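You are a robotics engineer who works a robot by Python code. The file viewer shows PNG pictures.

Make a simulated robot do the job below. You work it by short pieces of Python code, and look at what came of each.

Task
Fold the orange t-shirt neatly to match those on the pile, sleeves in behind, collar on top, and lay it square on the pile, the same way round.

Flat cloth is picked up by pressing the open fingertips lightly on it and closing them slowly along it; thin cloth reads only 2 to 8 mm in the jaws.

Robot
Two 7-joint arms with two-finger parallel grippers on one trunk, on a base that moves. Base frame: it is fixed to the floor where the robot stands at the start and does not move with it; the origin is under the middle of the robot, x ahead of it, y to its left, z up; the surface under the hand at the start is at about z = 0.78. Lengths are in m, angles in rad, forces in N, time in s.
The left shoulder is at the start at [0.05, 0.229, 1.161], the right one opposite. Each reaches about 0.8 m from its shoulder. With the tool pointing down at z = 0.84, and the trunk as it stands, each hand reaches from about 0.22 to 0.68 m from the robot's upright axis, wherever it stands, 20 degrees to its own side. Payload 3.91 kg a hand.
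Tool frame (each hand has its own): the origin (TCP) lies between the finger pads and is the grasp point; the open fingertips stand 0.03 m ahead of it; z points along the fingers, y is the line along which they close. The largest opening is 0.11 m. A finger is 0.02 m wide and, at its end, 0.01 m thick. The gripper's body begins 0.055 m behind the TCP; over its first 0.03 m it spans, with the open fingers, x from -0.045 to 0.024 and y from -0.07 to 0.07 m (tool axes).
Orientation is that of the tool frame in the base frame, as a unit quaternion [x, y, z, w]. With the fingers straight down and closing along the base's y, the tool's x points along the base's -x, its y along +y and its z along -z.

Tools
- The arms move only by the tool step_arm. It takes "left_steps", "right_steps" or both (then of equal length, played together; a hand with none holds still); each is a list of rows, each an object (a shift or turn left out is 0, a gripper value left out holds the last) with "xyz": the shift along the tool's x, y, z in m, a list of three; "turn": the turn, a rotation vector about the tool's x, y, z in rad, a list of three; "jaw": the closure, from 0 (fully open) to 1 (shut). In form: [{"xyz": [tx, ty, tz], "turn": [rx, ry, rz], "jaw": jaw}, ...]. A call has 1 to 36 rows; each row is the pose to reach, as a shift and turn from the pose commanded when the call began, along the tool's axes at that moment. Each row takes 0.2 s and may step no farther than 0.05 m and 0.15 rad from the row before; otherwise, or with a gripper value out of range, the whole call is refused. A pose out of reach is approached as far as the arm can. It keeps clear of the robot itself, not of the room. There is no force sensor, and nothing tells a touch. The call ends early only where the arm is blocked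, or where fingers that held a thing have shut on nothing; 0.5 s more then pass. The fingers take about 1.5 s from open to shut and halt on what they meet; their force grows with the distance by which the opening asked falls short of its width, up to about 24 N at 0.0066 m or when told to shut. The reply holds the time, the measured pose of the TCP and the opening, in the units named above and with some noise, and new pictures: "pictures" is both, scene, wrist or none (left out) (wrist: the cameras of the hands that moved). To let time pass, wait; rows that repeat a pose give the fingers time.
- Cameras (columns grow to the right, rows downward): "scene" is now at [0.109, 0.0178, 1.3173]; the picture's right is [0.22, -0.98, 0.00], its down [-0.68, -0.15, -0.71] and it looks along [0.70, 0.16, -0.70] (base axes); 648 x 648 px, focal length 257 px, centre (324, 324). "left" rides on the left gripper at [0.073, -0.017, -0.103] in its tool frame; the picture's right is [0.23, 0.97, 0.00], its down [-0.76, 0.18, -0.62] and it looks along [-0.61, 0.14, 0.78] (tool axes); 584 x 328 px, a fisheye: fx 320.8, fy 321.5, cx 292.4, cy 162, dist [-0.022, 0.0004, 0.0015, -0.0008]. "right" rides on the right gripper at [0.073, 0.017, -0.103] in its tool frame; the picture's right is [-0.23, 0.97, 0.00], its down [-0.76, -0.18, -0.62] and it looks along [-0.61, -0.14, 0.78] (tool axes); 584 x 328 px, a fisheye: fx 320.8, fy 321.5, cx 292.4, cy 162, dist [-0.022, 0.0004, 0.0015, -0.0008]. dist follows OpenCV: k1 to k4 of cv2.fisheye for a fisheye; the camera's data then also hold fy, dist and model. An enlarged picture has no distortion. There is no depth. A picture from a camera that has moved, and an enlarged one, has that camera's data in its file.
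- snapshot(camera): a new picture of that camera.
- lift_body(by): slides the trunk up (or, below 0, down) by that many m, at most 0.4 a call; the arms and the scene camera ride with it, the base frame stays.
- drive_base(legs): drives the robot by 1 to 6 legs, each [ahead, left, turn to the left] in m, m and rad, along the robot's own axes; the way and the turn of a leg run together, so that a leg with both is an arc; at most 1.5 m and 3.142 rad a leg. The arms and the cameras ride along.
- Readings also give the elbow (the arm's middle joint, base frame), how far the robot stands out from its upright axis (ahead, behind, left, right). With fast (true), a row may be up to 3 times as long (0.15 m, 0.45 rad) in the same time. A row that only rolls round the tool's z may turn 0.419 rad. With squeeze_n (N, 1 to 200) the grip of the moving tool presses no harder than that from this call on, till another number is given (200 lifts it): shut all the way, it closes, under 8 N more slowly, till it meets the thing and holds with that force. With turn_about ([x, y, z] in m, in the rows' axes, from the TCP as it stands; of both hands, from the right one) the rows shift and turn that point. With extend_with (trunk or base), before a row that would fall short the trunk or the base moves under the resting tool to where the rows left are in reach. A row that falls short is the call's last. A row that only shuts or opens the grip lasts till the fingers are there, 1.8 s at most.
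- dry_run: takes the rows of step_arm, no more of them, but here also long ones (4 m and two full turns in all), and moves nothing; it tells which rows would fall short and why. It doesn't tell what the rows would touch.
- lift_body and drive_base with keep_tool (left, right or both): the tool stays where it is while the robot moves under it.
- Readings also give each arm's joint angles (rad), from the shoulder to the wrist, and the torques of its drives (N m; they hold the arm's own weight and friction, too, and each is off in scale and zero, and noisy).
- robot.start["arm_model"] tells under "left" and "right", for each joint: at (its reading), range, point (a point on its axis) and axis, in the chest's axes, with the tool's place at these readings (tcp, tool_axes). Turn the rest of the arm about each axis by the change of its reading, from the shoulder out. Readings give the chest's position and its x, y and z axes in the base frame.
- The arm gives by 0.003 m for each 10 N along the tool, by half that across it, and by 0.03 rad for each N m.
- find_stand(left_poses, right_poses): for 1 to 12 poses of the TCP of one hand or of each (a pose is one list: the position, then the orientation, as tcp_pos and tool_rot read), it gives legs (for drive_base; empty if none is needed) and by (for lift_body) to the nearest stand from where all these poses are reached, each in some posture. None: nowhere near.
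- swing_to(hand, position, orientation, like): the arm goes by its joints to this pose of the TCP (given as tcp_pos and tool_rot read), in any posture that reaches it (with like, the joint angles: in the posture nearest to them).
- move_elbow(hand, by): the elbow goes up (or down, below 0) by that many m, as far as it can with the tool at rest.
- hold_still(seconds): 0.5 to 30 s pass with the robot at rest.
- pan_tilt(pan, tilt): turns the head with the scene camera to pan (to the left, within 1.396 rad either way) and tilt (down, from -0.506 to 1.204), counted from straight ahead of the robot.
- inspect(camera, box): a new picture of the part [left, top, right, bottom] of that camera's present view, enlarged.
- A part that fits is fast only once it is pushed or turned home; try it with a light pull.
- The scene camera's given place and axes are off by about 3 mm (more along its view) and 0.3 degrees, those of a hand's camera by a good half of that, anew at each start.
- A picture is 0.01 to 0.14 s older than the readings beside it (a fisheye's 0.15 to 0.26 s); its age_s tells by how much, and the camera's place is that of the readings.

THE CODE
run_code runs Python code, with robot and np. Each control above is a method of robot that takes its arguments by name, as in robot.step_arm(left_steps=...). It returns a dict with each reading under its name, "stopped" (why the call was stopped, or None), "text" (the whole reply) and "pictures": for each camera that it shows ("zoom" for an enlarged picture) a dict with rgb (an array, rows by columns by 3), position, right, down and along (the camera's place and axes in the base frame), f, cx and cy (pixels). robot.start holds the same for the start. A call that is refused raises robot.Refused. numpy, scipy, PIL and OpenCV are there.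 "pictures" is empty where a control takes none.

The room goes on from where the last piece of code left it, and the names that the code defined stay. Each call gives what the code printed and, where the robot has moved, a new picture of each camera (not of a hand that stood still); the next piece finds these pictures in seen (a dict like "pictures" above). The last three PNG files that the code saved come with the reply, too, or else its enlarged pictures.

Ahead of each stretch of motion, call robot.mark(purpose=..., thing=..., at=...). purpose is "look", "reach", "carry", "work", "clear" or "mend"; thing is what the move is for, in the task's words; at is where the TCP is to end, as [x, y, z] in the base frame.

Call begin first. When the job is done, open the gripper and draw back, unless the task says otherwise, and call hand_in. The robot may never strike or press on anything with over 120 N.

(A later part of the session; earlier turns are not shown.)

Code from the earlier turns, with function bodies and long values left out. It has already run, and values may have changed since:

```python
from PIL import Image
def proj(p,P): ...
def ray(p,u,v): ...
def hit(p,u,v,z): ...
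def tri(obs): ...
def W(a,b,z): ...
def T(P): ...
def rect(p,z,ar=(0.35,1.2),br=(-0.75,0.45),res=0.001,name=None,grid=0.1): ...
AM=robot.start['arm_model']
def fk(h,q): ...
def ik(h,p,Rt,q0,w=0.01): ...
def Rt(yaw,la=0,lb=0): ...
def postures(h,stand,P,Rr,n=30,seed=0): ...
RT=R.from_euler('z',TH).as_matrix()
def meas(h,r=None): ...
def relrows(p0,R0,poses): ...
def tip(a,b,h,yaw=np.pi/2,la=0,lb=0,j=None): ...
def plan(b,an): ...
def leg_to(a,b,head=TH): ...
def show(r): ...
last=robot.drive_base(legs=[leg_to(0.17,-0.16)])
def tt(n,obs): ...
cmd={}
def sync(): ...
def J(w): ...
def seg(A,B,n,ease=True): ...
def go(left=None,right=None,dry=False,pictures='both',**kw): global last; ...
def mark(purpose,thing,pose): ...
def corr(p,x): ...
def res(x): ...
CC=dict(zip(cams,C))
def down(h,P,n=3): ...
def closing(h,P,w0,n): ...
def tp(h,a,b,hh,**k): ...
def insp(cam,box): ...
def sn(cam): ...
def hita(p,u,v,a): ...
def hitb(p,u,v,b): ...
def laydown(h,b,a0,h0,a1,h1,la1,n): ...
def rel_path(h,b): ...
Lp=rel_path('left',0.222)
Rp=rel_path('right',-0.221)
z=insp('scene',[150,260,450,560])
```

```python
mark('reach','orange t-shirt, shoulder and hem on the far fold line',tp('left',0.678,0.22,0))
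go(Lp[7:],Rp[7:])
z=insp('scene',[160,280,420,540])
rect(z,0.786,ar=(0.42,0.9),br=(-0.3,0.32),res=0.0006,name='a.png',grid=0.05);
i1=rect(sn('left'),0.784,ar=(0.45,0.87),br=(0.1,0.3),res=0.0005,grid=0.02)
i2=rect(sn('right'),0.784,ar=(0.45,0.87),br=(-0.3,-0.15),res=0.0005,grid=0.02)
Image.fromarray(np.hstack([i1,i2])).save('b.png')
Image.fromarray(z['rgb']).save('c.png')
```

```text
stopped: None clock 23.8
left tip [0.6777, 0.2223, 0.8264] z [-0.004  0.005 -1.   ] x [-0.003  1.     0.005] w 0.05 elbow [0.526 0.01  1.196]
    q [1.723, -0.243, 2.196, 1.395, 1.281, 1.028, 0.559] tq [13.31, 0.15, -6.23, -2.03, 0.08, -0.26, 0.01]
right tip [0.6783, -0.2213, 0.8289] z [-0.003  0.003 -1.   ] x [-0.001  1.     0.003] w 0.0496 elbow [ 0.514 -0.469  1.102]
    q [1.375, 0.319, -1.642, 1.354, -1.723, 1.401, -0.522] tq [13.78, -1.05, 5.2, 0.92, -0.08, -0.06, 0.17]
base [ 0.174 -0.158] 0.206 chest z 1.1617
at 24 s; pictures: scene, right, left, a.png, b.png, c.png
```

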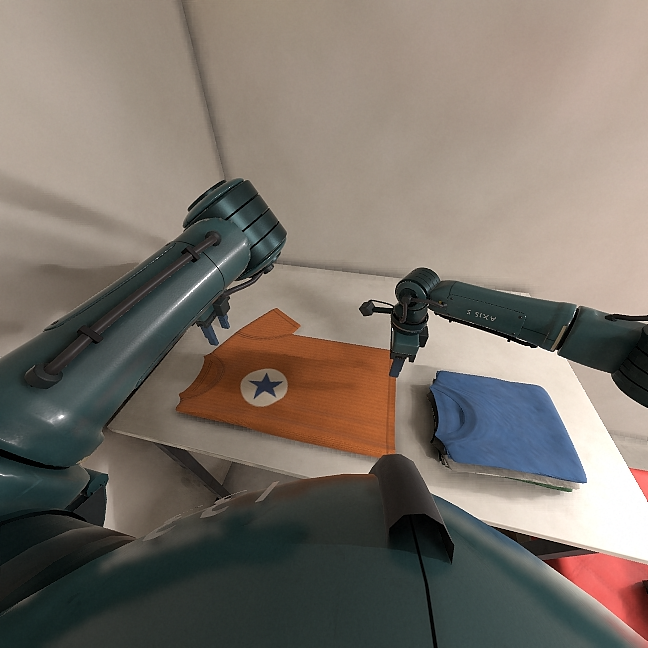

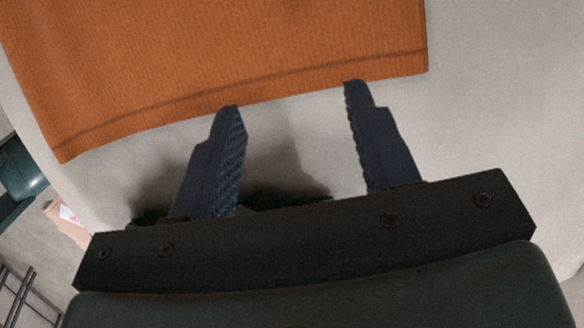

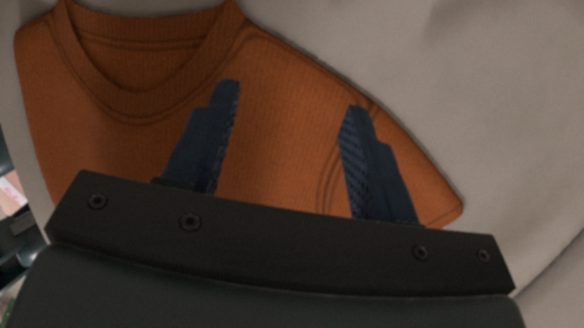

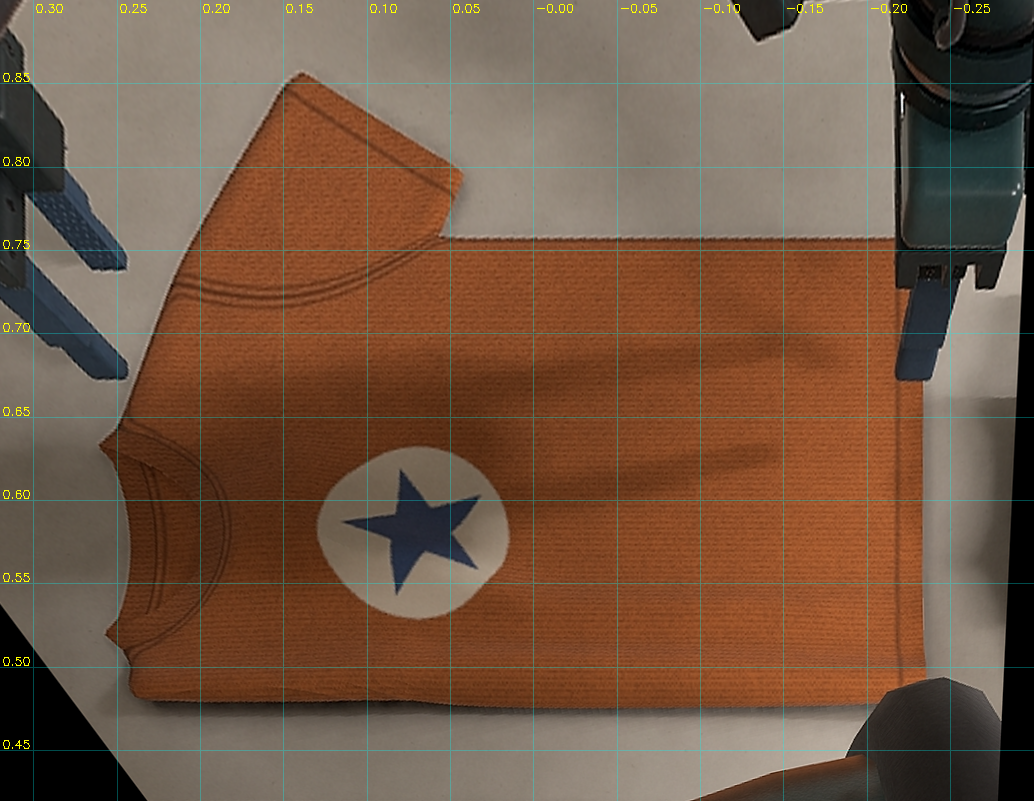

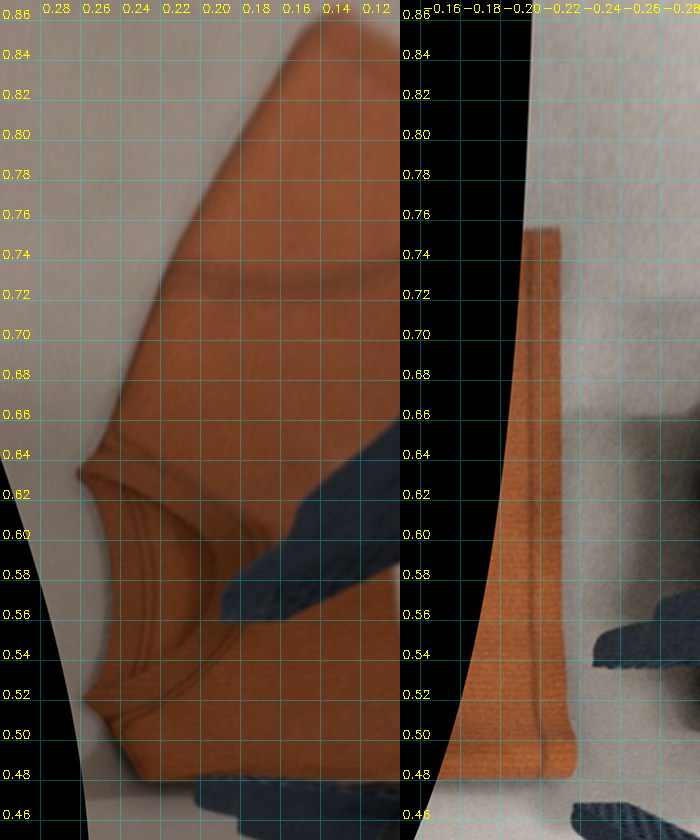

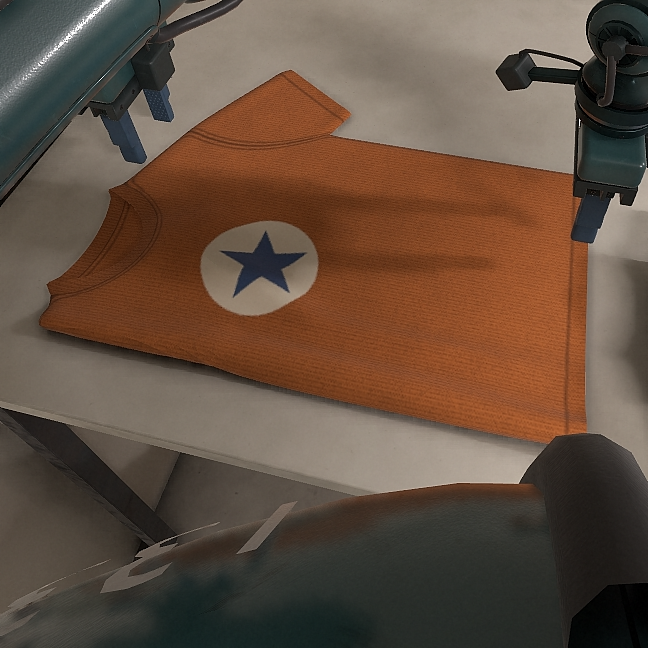

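```python
def sn(cam): return corr(last['pictures'][cam],CC[cam])
print(T(hit(sn('right'),428,71,0.785)),T(hit(sn('right'),62,164,0.787)),T(hit(sn('left'),247,22,0.785)),T(hit(sn('left'),380,108,0.784)))
AF=0.676
L=tip(AF,0.219,0.0005,j=J(0.05)); Rr=tip(AF,-0.218,0.0027,j=J(0.05))
mark('reach','orange t-shirt, shoulder and hem on the far fold line',L)
go(down('left',L),down('right',Rr),pictures='wrist')
def closing2(P,w0,n,shift):
    out=[]
    for i in range(1,n+1):
        out.append((P[0]+np.array(shift)*min(1,(i-0.3)/(n-0.8)),P[1],J(w0*(1-i/n))))
    return out+[(out[-1][0],P[1],1.0)]
Lp=closing2(L,0.05,10,[-0.022,0,0]); Rp=closing2(Rr,0.05,10,[-0.022,0,0])
```

```text
[ 0.759 -0.232  0.785] [ 0.467 -0.24   0.787] [0.644 0.247 0.785] [0.736 0.213 0.784]
stopped: None clock 25.2
left tip [0.6762, 0.2197, 0.7825] z [ 0.001  0.006 -1.   ] x [-0.005  1.     0.006] w 0.05 elbow [0.53  0.019 1.172]
    q [1.646, -0.208, 2.248, 1.337, 1.302, 0.949, 0.565] tq [10.61, 1.29, -5.29, -2.28, 0.0, -0.21, 0.13]
right tip [0.6773, -0.2184, 0.7854] z [ 0.003  0.003 -1.   ] x [0.001 1.    0.003] w 0.0496 elbow [ 0.512 -0.458  1.08 ]
    q [1.307, 0.284, -1.676, 1.288, -1.77, 1.328, -0.538] tq [11.24, -1.38, 3.48, -0.03, -0.07, -0.27, 0.07]
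base [ 0.174 -0.158] 0.206 chest z 1.161
at 25 s; pictures: scene, right, left
```

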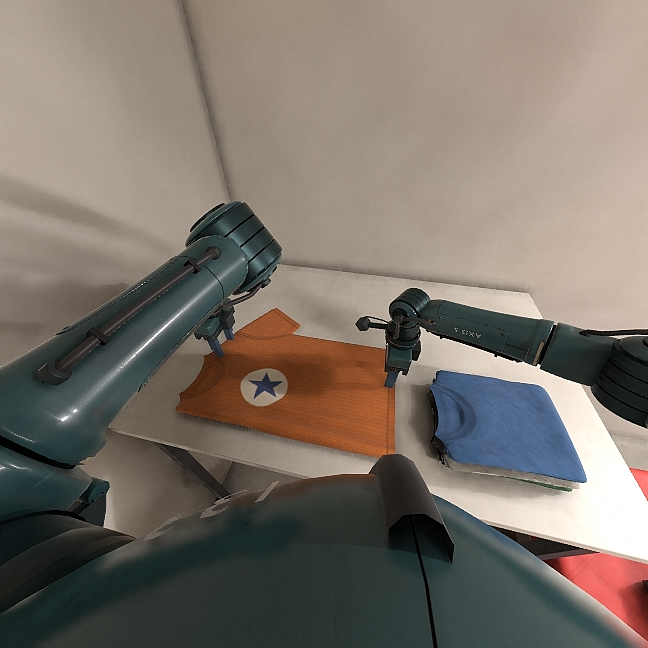

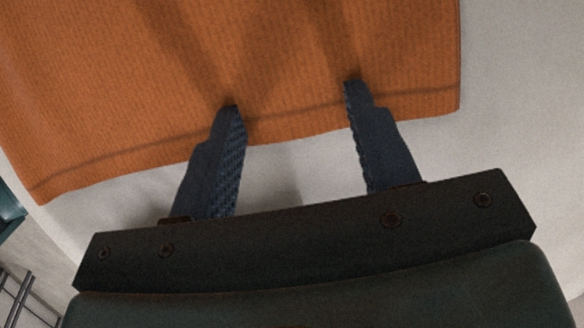

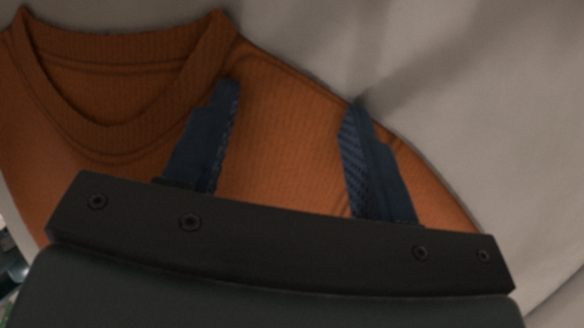

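```python
mark('work','orange t-shirt, pinch the far fold line',Lp[-1])
go(Lp,Rp)
z=insp('scene',[160,280,420,540])
```

```text
stopped: None clock 27.6
left tip [0.6556, 0.2198, 0.7828] z [ 0.002  0.001 -1.   ] x [-0.003  1.     0.001] w 0.0048 elbow [0.528 0.014 1.18 ]
    q [1.676, -0.223, 2.271, 1.443, 1.344, 0.922, 0.473] tq [10.56, 0.99, -5.59, -1.34, -0.21, -0.14, 0.08]
right tip [0.6559, -0.2177, 0.7855] z [ 0.005  0.004 -1.   ] x [-0.003  1.     0.004] w 0.0052 elbow [ 0.508 -0.47   1.08 ]
    q [1.304, 0.325, -1.686, 1.398, -1.794, 1.33, -0.466] tq [10.62, -0.64, 3.05, 1.19, 0.22, 0.17, 0.17]
base [ 0.174 -0.158] 0.204 chest z 1.1608
at 28 s; pictures: scene, right, left, 074_zoom.png
```

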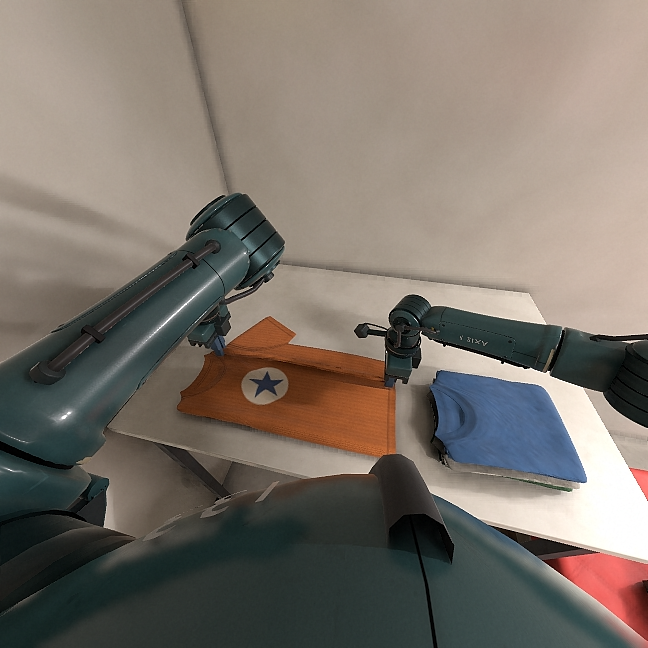

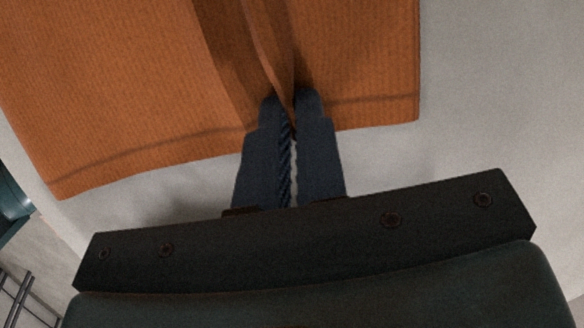

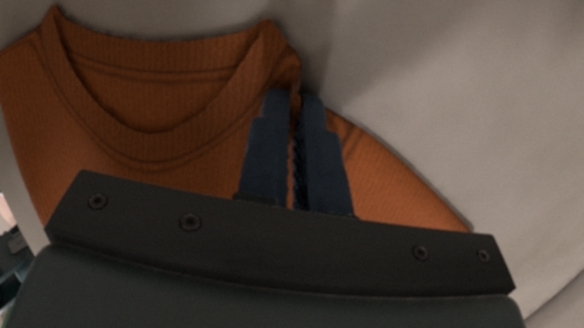

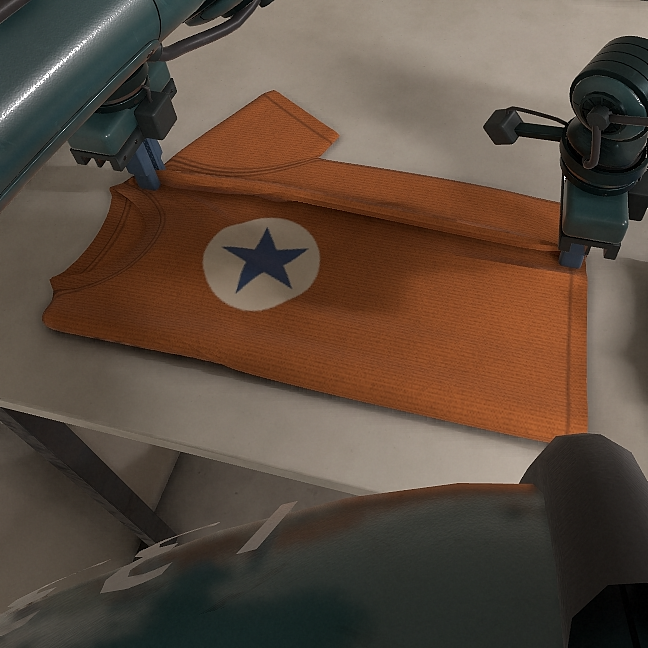

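```python
def lift2(h,b0,b1,a0,a1,h1,n):
    out=[]
    for i in range(1,n+1):
        t=i/n; t=0.6*t+0.4*(3*t*t-2*t**3)
        out.append(tp(h,a0+(a1-a0)*(t-0.03*np.sin(np.pi*t)),b0+(b1-b0)*min(1,2*t),h1*t,j=1))
    return out
Lp=lift2('left',0.219,0.221,0.654,0.497,0.176,16); Rp=lift2('right',-0.218,-0.2205,0.654,0.510,0.160,16)
# check the lay-down, too
go(Lp+[tp('left',0.654,0.221,0.013,la=0.5),tp('left',0.685,0.221,0.04,la=0.42)],Rp+[tp('right',0.654,-0.2205,0.013,la=0.5),tp('right',0.685,-0.2205,0.04,la=0.42)],dry=True)
mark('work','orange t-shirt, fold the far side behind',Lp[-1])
go(Lp,Rp)
z=insp('scene',[120,250,420,550])
```

```text
DRY: every row is in reach
stopped: None clock 31.1
left tip [0.4971, 0.2214, 0.958] z [ 0.002  0.004 -1.   ] x [-0.003  1.     0.004] w 0.0048 elbow [ 0.451 -0.02   1.352]
    q [2.307, -0.339, 2.244, 2.199, 1.126, 0.918, 0.115] tq [7.23, 0.52, -5.49, -3.26, -0.08, -0.3, 0.09]
right tip [0.5109, -0.221, 0.9446] z [ 0.002  0.004 -1.   ] x [-0.003  1.     0.004] w 0.0048 elbow [ 0.5   -0.523  1.158]
    q [1.557, 0.504, -1.546, 2.114, -1.574, 1.588, 0.028] tq [10.87, -0.97, 4.87, -0.45, 0.04, 0.19, 0.12]
base [ 0.174 -0.158] 0.206 chest z 1.1618
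at 32 s; pictures: scene, right, left, 079_zoom.png
```

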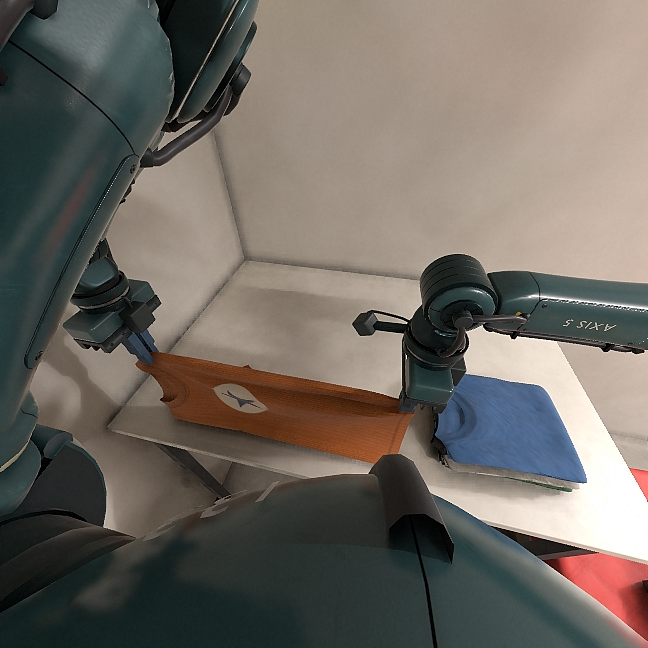

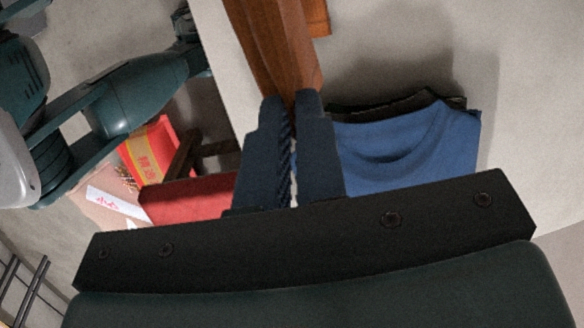

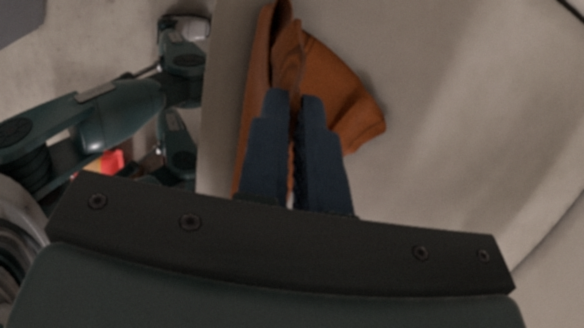

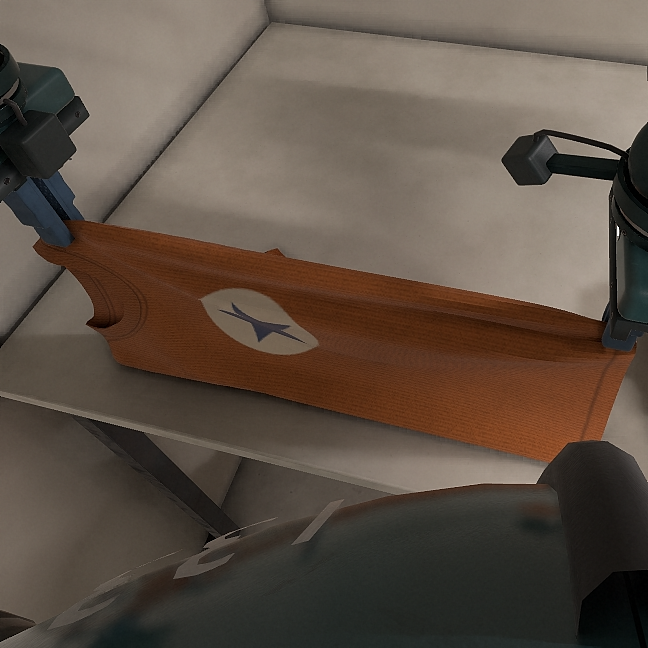

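```python
zl=insp('left',[210,0,410,200]); zr=insp('right',[200,0,380,140])
print(T(hit(sn('left'),386,126,0.783)),T(hit(sn('left'),345,155,0.783)),T(hit(sn('right'),332,35,0.783)))
print(T(hit(z,122,364,0.785)),T(hit(z,540,460,0.785)),T(hit(z,300,404,0.785)),T(hit(z,277,250,0.783)))
```

```text
[0.631 0.13  0.783] [0.596 0.078 0.783] [ 0.542 -0.234  0.783]
[0.466 0.226 0.785] [ 0.465 -0.189  0.785] [0.466 0.037 0.785] [0.63  0.134 0.783]
at 32 s; pictures: 081_zoom.png, 082_zoom.png
```

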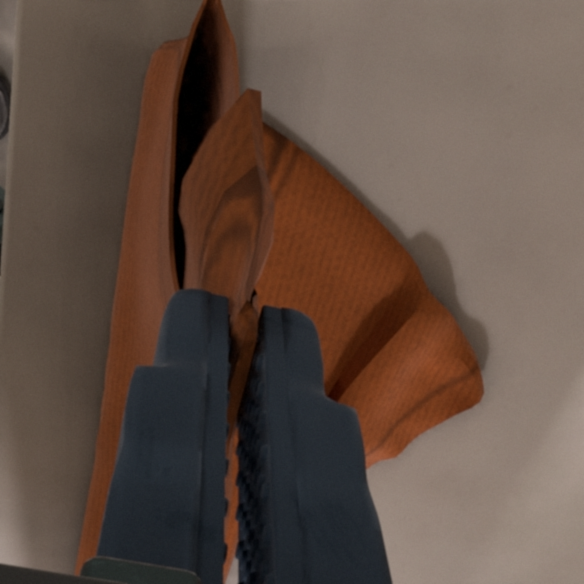

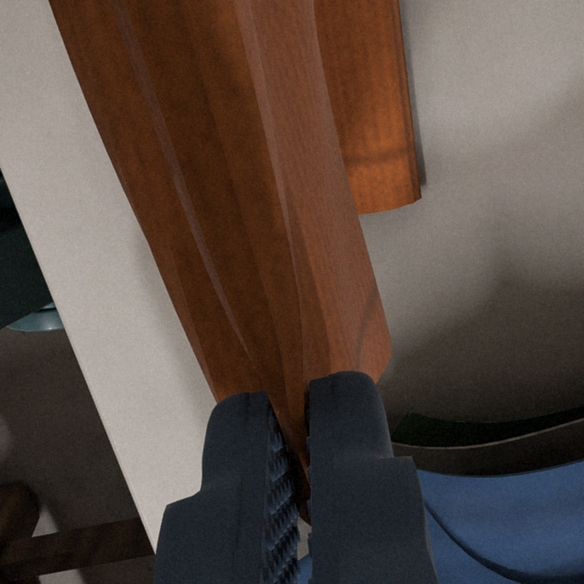

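```python
def laydown2(h,b,a0,h0,a1,h1,la1,n):
    out=[]
    for i in range(1,n+1):
        t=i/n; t=0.6*t+0.4*(3*t*t-2*t**3)
        out.append(tp(h,a0+(a1-a0)*t,b,h0+(h1-h0)*t,la=la1*t,j=1))
    return out
Lp=laydown2('left',0.221,0.497,0.176,0.643,0.014,0.5,18); Rp=laydown2('right',-0.2205,0.510,0.160,0.643,0.014,0.5,18)
mark('work','orange t-shirt, fold the far side behind',Lp[-1])
go(Lp,Rp)
z=insp('scene',[160,280,420,540])
rect(z,0.787,ar=(0.42,0.78),br=(-0.3,0.32),res=0.0006,name='a.png',grid=0.05);Image.fromarray(z['rgb']).save('c.png')
```

```text
stopped: None clock 36.4
left tip [0.643, 0.221, 0.7963] z [-0.478  0.003 -0.878] x [0.001 1.    0.003] w 0.0044 elbow [0.532 0.062 1.125]
    q [1.496, -0.072, 2.169, 0.85, 0.887, 1.475, 0.963] tq [14.01, 1.22, -5.42, -2.07, -0.33, 0.14, 0.05]
right tip [0.6433, -0.2207, 0.7978] z [-0.48  -0.001 -0.877] x [ 0.002  1.    -0.002] w 0.0048 elbow [ 0.518 -0.395  1.07 ]
    q [1.281, 0.08, -1.623, 0.773, -1.401, 1.698, -0.876] tq [14.6, -0.86, 3.01, 0.66, 0.07, 0.37, 0.16]
base [ 0.174 -0.158] 0.206 chest z 1.1599
at 36 s; pictures: scene, right, left, a.png, c.png
```

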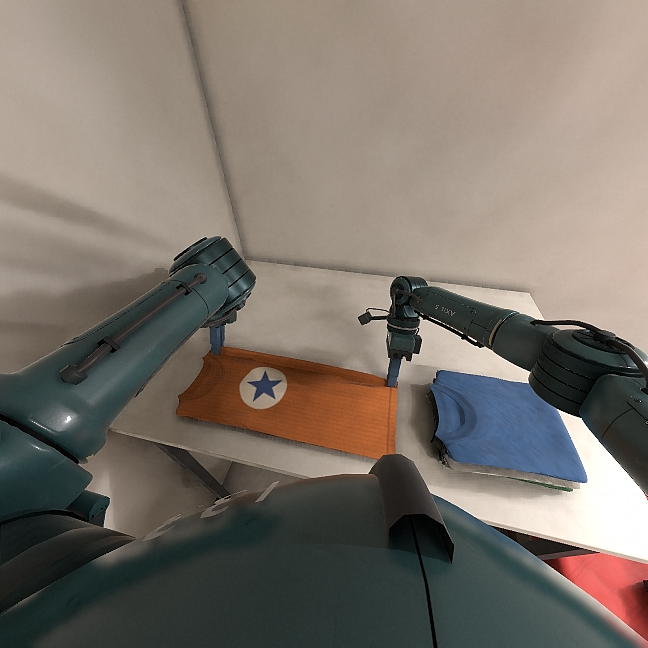

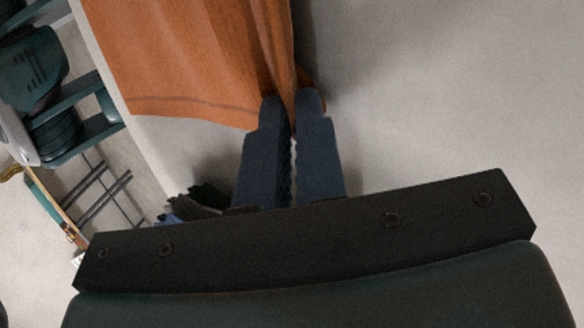

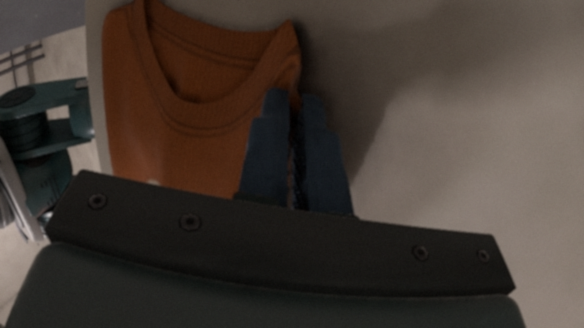

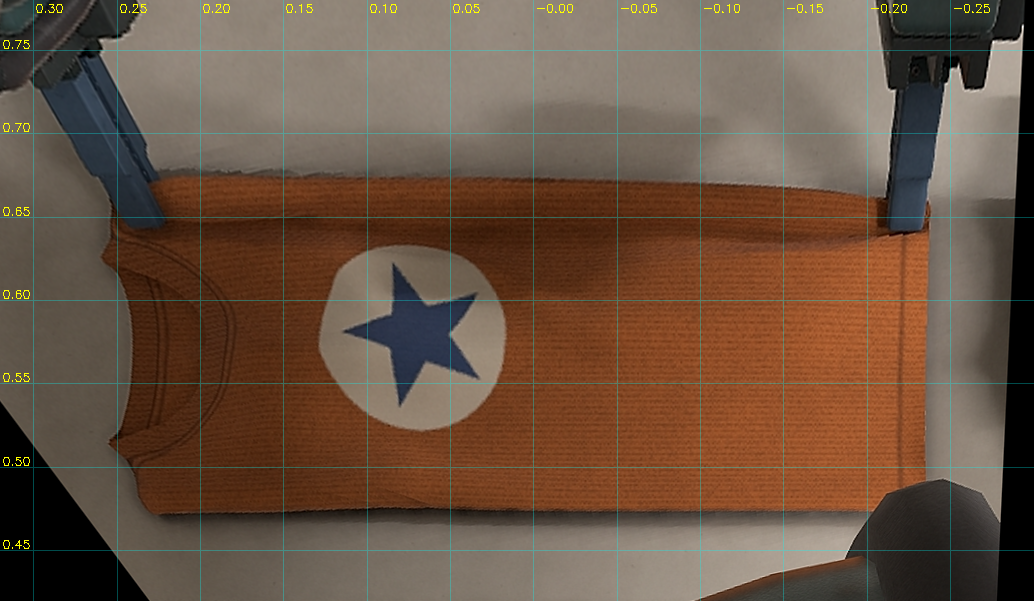

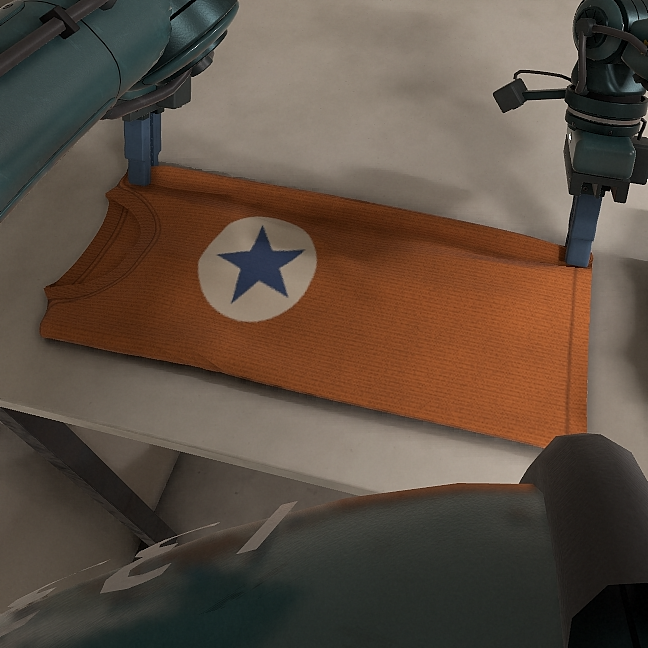

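```python
zr=insp('right',[230,10,370,150]); zl=insp('left',[230,10,370,150]); zz=insp('scene',[360,350,420,410])
```

```text
at 36 s; pictures: 087_zoom.png, 088_zoom.png, 089_zoom.png
```

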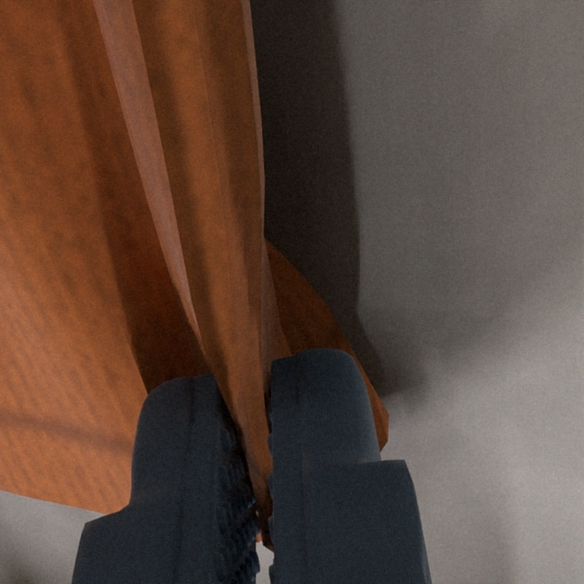

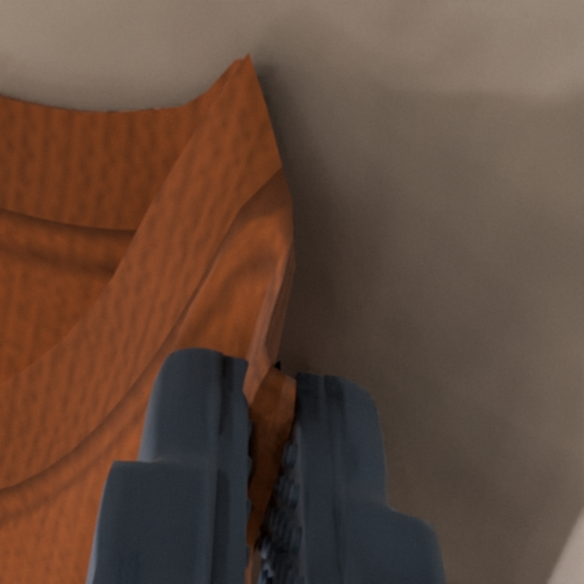

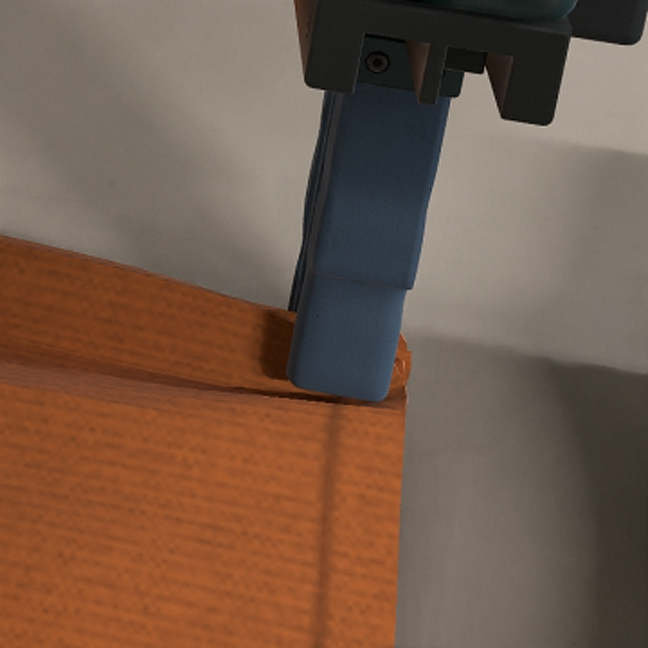

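```python
def rel_far(h,b):
    w=[tp(h,0.648,b,0.014,la=0.5,j=1),tp(h,0.650,b,0.016,la=0.5,j=J(0.016)),tp(h,0.653,b,0.019,la=0.5,j=J(0.028)),tp(h,0.663,b,0.022,la=0.48,j=J(0.030)),tp(h,0.675,b,0.029,la=0.44,j=J(0.032)),tp(h,0.684,b,0.043,la=0.37,j=J(0.036)),tp(h,0.683,b,0.065,la=0.27,j=J(0.04)),tp(h,0.675,b-0.01*np.sign(b),0.09,la=0.15,j=J(0.046))]
    return w
Lp=rel_far('left',0.221); Rp=rel_far('right',-0.2205)
mark('clear','orange t-shirt, far fold',Lp[-1])
go(Lp,Rp)
z=insp('scene',[160,280,420,540])
rect(z,0.788,ar=(0.42,0.78),br=(-0.3,0.32),res=0.0006,name='a.png',grid=0.05);Image.fromarray(z['rgb']).save('c.png')
```

```text
stopped: None clock 38.5
left tip [0.6755, 0.2115, 0.872] z [-0.146  0.003 -0.989] x [-0.001  1.     0.003] w 0.046 elbow [0.523 0.01  1.216]
    q [1.792, -0.241, 2.185, 1.304, 1.052, 1.204, 0.728] tq [12.99, 0.71, -6.59, -2.85, -0.19, -0.02, 0.12]
right tip [0.6755, -0.2105, 0.8747] z [-0.146 -0.003 -0.989] x [-0.001  1.    -0.003] w 0.0456 elbow [ 0.523 -0.445  1.125]
    q [1.459, 0.243, -1.614, 1.218, -1.529, 1.552, -0.606] tq [13.96, -1.12, 5.18, -0.02, 0.2, 0.17, 0.08]
base [ 0.174 -0.158] 0.206 chest z 1.1598
at 38 s; pictures: scene, right, left, a.png, c.png
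```

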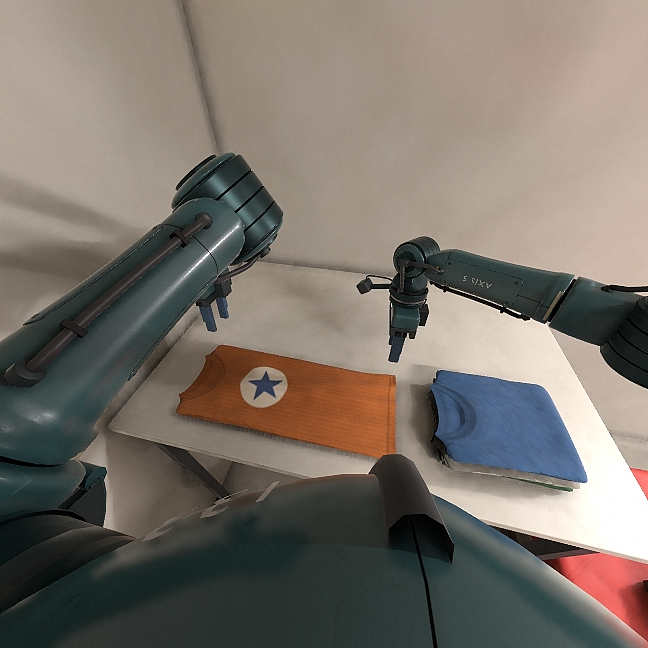

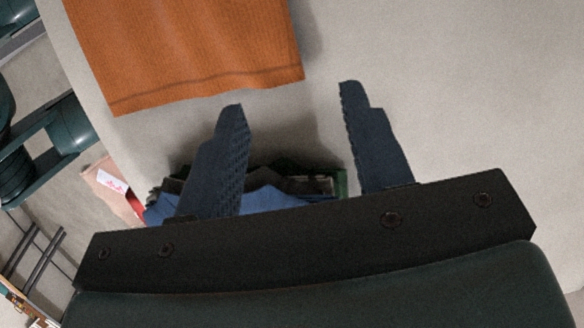

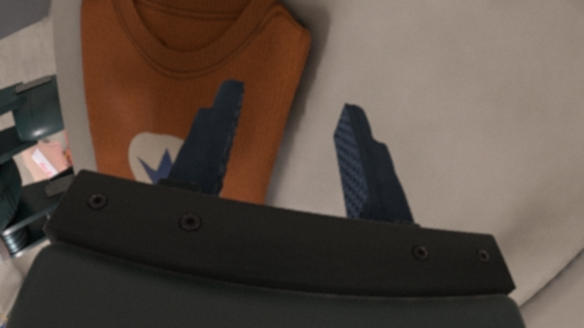

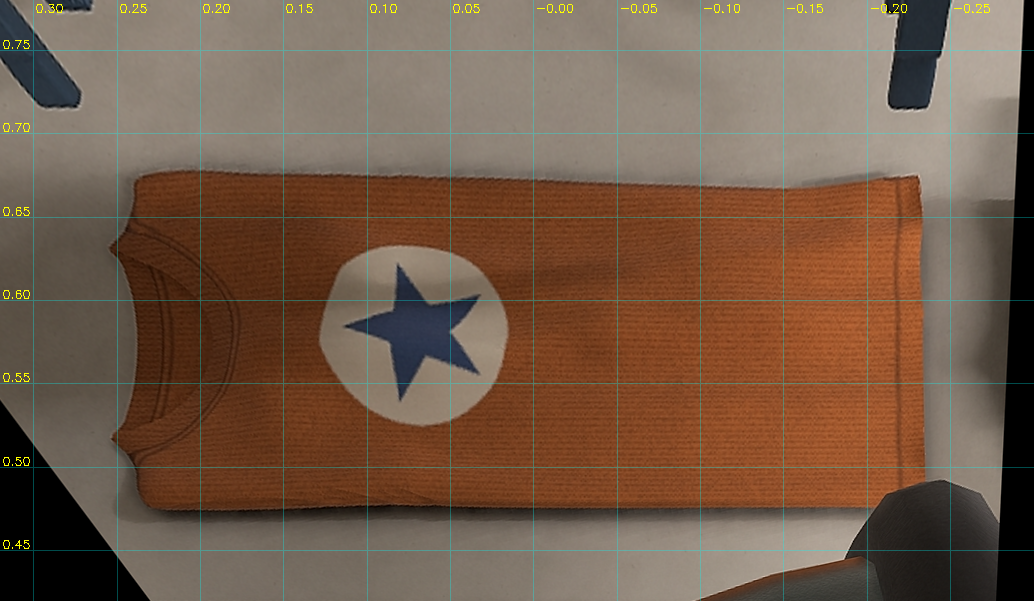

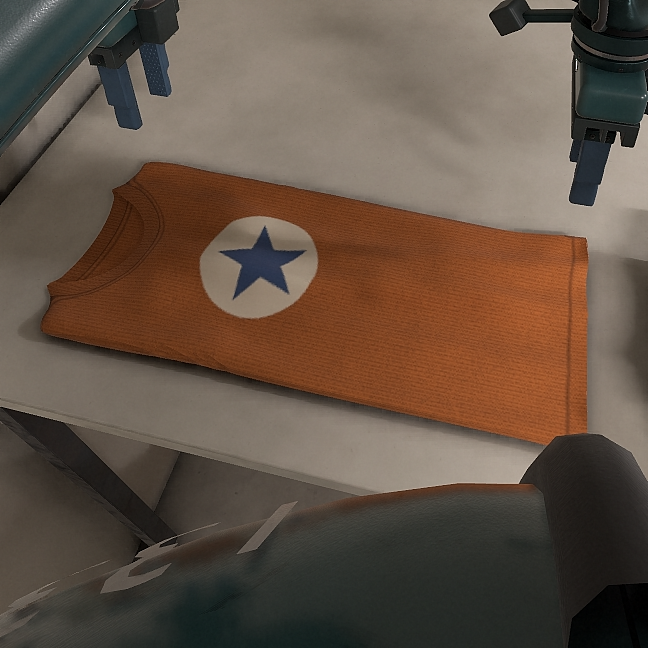

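```python
def chest():
    return RT.T@np.array(last['chest position']), RT.T@np.array(last['chest axes']).T
cp,cR=chest(); print(cp,cR)
def fkT(h,q):
    P,Q,pts=fk(h,q); return cp+cR@P,cR@Q,cp+pts@cR.T
def ikT(h,pose,q0,w=0.01): return ik(h,cR.T@(pose[0]-cp),cR.T@pose[1],np.array(q0),w)
q0=np.array(last['left_joint angles']); print(fkT('left',q0)[0],cmd['left'][0])
def evalpath(h,q0,q1):
    P0=fkT(h,q0)[0];P1=fkT(h,q1)[0]; dev=0;mz=9;mb=-9;ez_=9;ma=-9
    for t in np.linspace(0,1,31):
        P,Q,pts=fkT(h,q0+(q1-q0)*t); u=np.clip((P-P0)@(P1-P0)/max((P1-P0)@(P1-P0),1e-9),0,1)
        dev=max(dev,np.linalg.norm(P-P0-u*(P1-P0))); mz=min(mz,P[2]); ez_=min(ez_,pts[3:,2].min())
        cam=P+Q@[0.1,0,-0.1]
        mb=max(mb,pts[3:,1].max()+0.06,(P+0.03*Q[:,2])[1]+0.03,(P-0.07*Q[:,2])[1]+0.08,cam[1]+0.02); ma=max(ma,P[0])
    return np.round([dev,mz,ez_,mb,ma],3)
rg=np.random.default_rng(1); lo,hi=np.array(AM['left']['range']).T
G=tp('left',0.65,0.003,0.10,yaw=0)
sol=[]
for i in range(50):
    q,e=ikT('left',G,rg.uniform(lo,hi),1e-4)
    if e<0.01: sol.append(q)
for q in sorted(sol,key=lambda q:(np.sign(q[5]),q[2])): print(q,'elbow',fkT('left',q)[2][3],evalpath('left',q0,q))
```

```text
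[ 0.172 -0.158  1.16 ] [[ 1.     0.007  0.   ]
 [-0.007  1.     0.   ]
 [-0.    -0.     1.   ]]
[0.679 0.211 0.901] [0.679 0.211 0.902]
[ 1.707  0.638 -1.939  1.686  1.651 -1.275 -2.119] elbow [0.483 0.238 1.188] [0.837 0.901 1.034 0.592 0.716]
[ 1.661  0.651 -1.874  1.686  1.615 -1.316 -2.116] elbow [0.482 0.241 1.177] [0.828 0.901 1.034 0.595 0.72 ]
[ 1.511  0.675 -1.671  1.686  1.508 -1.44  -2.118] elbow [0.478 0.247 1.142] [0.795 0.901 1.034 0.605 0.732]
[ 1.313  0.67  -1.405  1.686  1.371 -1.598 -2.138] elbow [0.472 0.245 1.098] [0.747 0.901 1.034 0.612 0.75 ]
[ 0.88   0.478 -0.78   1.686  0.962 -1.987 -2.308] elbow [0.45  0.199 0.991] [0.6   0.901 0.991 0.609 0.798]
[ 1.996  0.475 -2.366  1.686 -1.194  0.98   0.947] elbow [0.487 0.198 1.263] [0.804 0.901 1.034 0.516 0.679]
[ 1.67   0.648 -1.887  1.686 -1.52   1.308  1.025] elbow [0.482 0.24  1.179] [0.745 0.901 1.034 0.515 0.679]
[ 1.583  0.666 -1.768  1.686 -1.583  1.382  1.026] elbow [0.48  0.245 1.159] [0.729 0.901 1.034 0.514 0.679]
[ 1.202  0.648 -1.253  1.686 -1.852  1.689  0.981] elbow [0.468 0.24  1.072] [0.649 0.901 1.034 0.501 0.679]
[ 1.145  0.631 -1.173  1.686 -1.898  1.737  0.966] elbow [0.465 0.236 1.059] [0.636 0.901 1.034 0.499 0.679]
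[ 0.881  0.478 -0.781  1.686 -2.179  1.987  0.834] elbow [0.45  0.199 0.991] [0.563 0.901 0.991 0.483 0.679]
[ 0.881  0.478 -0.781  1.686 -2.179  1.987  0.834] elbow [0.45  0.199 0.991] [0.563 0.901 0.991 0.483 0.679]
[ 0.881  0.478 -0.781  1.686 -2.179  1.987  0.834] elbow [0.45  0.199 0.991] [0.563 0.901 0.991 0.483 0.679]
at 38 s; pictures: none, as the robot has not moved
```

```python
from scipy.optimize import minimize
G=tp('left',0.644,0.003,0.07,yaw=0,la=0.1)
q1,e=ikT('left',G,[1.45,0.66,-1.65,1.6,-1.6,1.4,1.0]); print(q1,e,fkT('left',q1)[2][3])
def ev(h,q0,q1,n=13):
    Ps=[];mb=-9;ez_=9;ins=9
    for t in np.linspace(0,1,n):
        P,Q,pts=fkT(h,q0+(q1-q0)*t); Ps.append(P); cam=P+Q@[0.1,0,-0.1]
        mb=max(mb,pts[3:,1].max()+0.06,(P+0.03*Q[:,2])[1]+0.03,(P-0.07*Q[:,2])[1]+0.08,cam[1]+0.02); ez_=min(ez_,pts[3:,2].min(),cam[2]+0.02)
    Ps=np.array(Ps); d=Ps[-1]-Ps[0]; u=np.clip((Ps-Ps[0])@d/(d@d),0,1)
    dev=np.linalg.norm(Ps-Ps[0]-u[:,None]*d,axis=1).max(); sink=min(Ps[0,2],Ps[-1,2])-Ps[:,2].min()
    return dev,sink,ez_,mb,np.linalg.norm(np.diff(Ps,axis=0),axis=1).sum(),Ps[:,0].max(),Ps[:,1].min()
def cost(qm):
    c=0
    for A,B in((q0,qm),(qm,q1)):
        dev,sink,ez_,mb,Ln,ma,mnb=ev('left',A,B)
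        c+=Ln+200*max(0,dev-0.15)**2*10+2000*max(0,sink-0.01)**2+2000*max(0,0.92-ez_)**2+2000*max(0,mb-0.335)**2+2000*max(0,ma-0.95)**2+2000*max(0,-0.05-mnb)**2+0.02*np.sum((A-B)**2)
    return c
best=[]
for x0 in([0.6,0.1,0.2,1.2,-0.2,0.1,0.8],[0.8,-0.1,0.8,1.2,0.3,0.2,0.8],[0.7,0.3,-0.5,1.2,-0.8,0.3,0.8]):
    o=minimize(cost,x0,method='SLSQP',bounds=list(zip(lo+0.1,hi-0.1)),options={'maxiter':60}); best.append((o.fun,o.x))
    print(round(o.fun,3),o.x,fkT('left',o.x)[0],np.round(ev('left',q0,o.x),3),np.round(ev('left',o.x,q1),3))
Rh=tp('right',0.503,0.003,0.05,yaw=np.pi,la=-0.1,j=J(0.06))
go(None,[Rh,tp('right',0.503,0.003,0,yaw=np.pi,la=-0.1),tp('right',0.503,0.003,0.31,yaw=np.pi,la=-0.1)],dry=True)
```

```text
[ 1.448  0.633 -1.676  1.587 -1.591  1.452  0.962] 5.518849304823585e-06 [0.484 0.236 1.125]
1.878 [ 1.257 -0.186  2.323  0.135 -2.02   1.907  0.841] [0.804 0.039 1.128] [0.122 0.003 0.947 0.337 0.483 0.813 0.039] [ 0.15   0.     0.947  0.336  0.699  0.828 -0.056]
1.881 [ 1.265 -0.186  2.322  0.135 -2.005  1.907  0.927] [0.805 0.042 1.131] [0.122 0.003 0.951 0.336 0.482 0.813 0.042] [ 0.149  0.     0.951  0.336  0.699  0.827 -0.056]
1.878 [ 1.257 -0.186  2.323  0.135 -2.02   1.907  0.846] [0.804 0.039 1.128] [0.122 0.003 0.947 0.337 0.483 0.813 0.039] [ 0.15   0.     0.947  0.336  0.699  0.828 -0.056]
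DRY: right hand would fall short: row 3 (row 3: the arm would meet the other arm; short by 0.18 m and 0.0 rad; no clear posture reaches the last pose from here; it does with the base 0.071 m ahead and 0.071 to the left and the trunk moved by -0.15; with extend_with the robot looks for a place from which the rows are in reach)
at 38 s; pictures: scene
```

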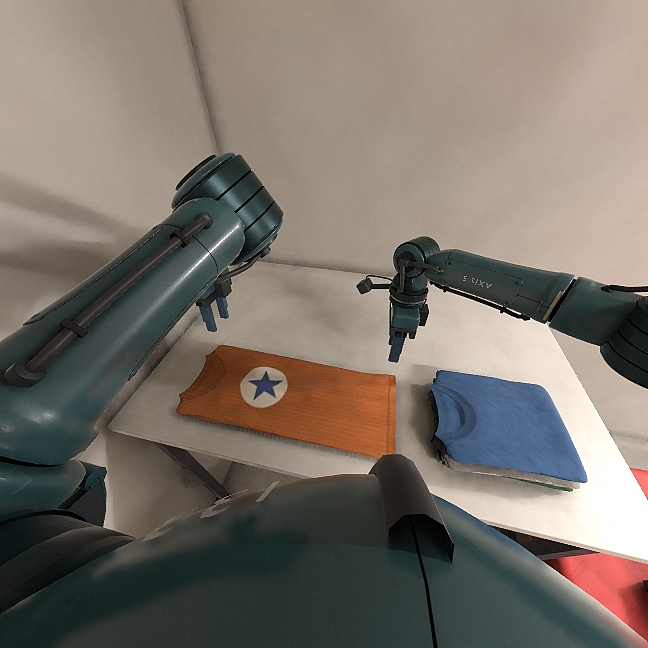

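```python
def cost2(qm):
    c=0
    for A,B in((q0,qm),(qm,q1)):
        dev,sink,ez_,mb,Ln,ma,mnb=ev('left',A,B)
        c+=Ln+2000*max(0,dev-0.15)**2+2000*max(0,sink-0.02)**2+2000*max(0,0.905-ez_)**2+2000*max(0,mb-0.333)**2+2000*max(0,ma-0.97)**2+2000*max(0,-0.05-mnb)**2+0.02*np.sum((A-B)**2)
    return c
for j3 in(-0.6,0,0.6,1.2):
    l=lo+0.1;u=hi-0.1; l[2]=j3-0.01;u[2]=j3+0.01; l[5]=-0.6;u[5]=0.6
    o=minimize(cost2,[0.7,0.1,j3,1.0,-0.2,0.1,0.8],method='SLSQP',bounds=list(zip(l,u)),options={'maxiter':50})
    print(round(o.fun,3),o.x,fkT('left',o.x)[0],fkT('left',o.x)[1][:,2],np.round(ev('left',q0,o.x),3),np.round(ev('left',o.x,q1),3))
qr=np.array(last['right_joint angles'])
for hh in(0,0.1,0.2,0.31):
    qr,e=ikT('right',tp('right',0.503,0.003,hh,yaw=np.pi,la=-0.1),qr); print(hh,qr,round(e,3),fkT('right',qr)[2][3])
```

```text
54.567 [ 2.289  0.067 -0.59   0.135  2.762  0.343  2.902] [0.808 0.136 1.695] [0.778 0.264 0.569] [0.19  0.    1.02  0.393 0.972 0.824 0.119] [ 0.237  0.     0.991  0.296  1.096  0.808 -0.164]
44.938 [ 2.432 -0.024  0.01   0.135  2.762  0.6   -2.902] [0.76  0.088 1.727] [0.895 0.178 0.41 ] [0.197 0.    1.02  0.36  0.959 0.845 0.088] [ 0.218  0.     0.991  0.296  1.331  0.76  -0.165]
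40.737 [ 2.278 -0.163  0.61   0.135  1.082  0.56  -0.451] [0.788 0.076 1.692] [0.663 0.448 0.6  ] [0.193 0.    1.02  0.358 0.932 0.838 0.076] [ 0.215  0.     0.991  0.296  1.301  0.788 -0.161]
24.938 [ 2.105 -0.193  1.21   0.135 -0.221  0.6    0.855] [0.841 0.066 1.618] [0.549 0.414 0.726] [0.191 0.    1.02  0.373 0.875 0.853 0.066] [ 0.177  0.     0.991  0.296  1.207  0.841 -0.135]
0 [ 1.354 -0.287 -1.888  1.384 -1.838  1.302 -1.392] 0.0 [ 0.505 -0.284  1.091]
0.1 [ 1.524 -0.253 -1.71   1.502 -1.706  1.459 -1.376] 0.0 [ 0.515 -0.293  1.143]
0.2 [ 1.683 -0.244 -1.525  1.509 -1.562  1.614 -1.395] 0.0 [ 0.515 -0.296  1.194]
0.31 [ 1.863 -0.264 -1.335  1.389 -1.418  1.783 -1.457] 0.0 [ 0.501 -0.29   1.249]
at 38 s; pictures: none, as the robot has not moved
```

```python
q1A=q1.copy()
q1B,e=ikT('left',G,[1.45,0.66,-1.65,1.6,1.55,-1.45,-2.15]); print(q1B,e)
q1=q1B
import time; t0=time.time()
for x0 in([1.2,0.1,0.2,0.4,1.2,0,-0.6],[1.3,0.0,2.0,0.3,-1.0,0,-0.6],[1.2,0.2,-1.5,0.3,2.0,0,0.6],[0.7,0.1,0.2,1.0,0.5,-0.5,-0.6],[1.3,0.0,1.0,0.3,0,-0.5,-0.6]):
    o=minimize(cost2,x0,method='SLSQP',bounds=list(zip(lo+0.08,hi-0.1)),options={'maxiter':50})
    print(round(o.fun,3),o.x,fkT('left',o.x)[0],fkT('left',o.x)[1][:,2],np.round(ev('left',q0,o.x),3),np.round(ev('left',o.x,q1),3))
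print(time.time()-t0)
```

```text
[ 1.44   0.634 -1.665  1.587  1.544 -1.458 -2.18 ] 3.257523947778767e-06
3.718 [ 1.844  0.039  1.54   0.115  1.579 -0.448 -1.752] [0.95  0.148 1.451] [0.74  0.124 0.661] [0.163 0.    1.02  0.344 0.729 0.976 0.148] [ 0.155  0.     0.991  0.337  1.064  0.95  -0.068]
3.786 [ 2.202 -0.11   1.511  0.115  0.22   0.557 -0.672] [0.854 0.133 1.604] [0.734 0.521 0.436] [0.153 0.    1.02  0.344 0.813 0.88  0.133] [ 0.157  0.     0.991  0.334  1.218  0.854 -0.071]
3.719 [ 1.842  0.039  1.543  0.115  1.58  -0.453 -1.774] [0.95  0.148 1.449] [0.739 0.125 0.662] [0.163 0.    1.02  0.343 0.728 0.977 0.148] [ 0.155  0.     0.991  0.338  1.063  0.95  -0.068]
15.174 [ 1.967 -0.321  1.464  0.371 -2.485 -1.455 -0.71 ] [0.828 0.143 1.318] [ 0.294  0.847 -0.443] [0.185 0.    1.02  0.401 0.847 0.97  0.096] [ 0.165  0.     0.991  0.345  1.007  0.86  -0.014]
3.72 [ 1.845  0.04   1.537  0.115  1.575 -0.446 -1.731] [0.95  0.148 1.451] [0.742 0.121 0.66 ] [0.163 0.    1.02  0.344 0.73  0.976 0.148] [ 0.155  0.     0.991  0.337  1.064  0.95  -0.068]
4.901732444763184
at 38 s; pictures: none, as the robot has not moved
```

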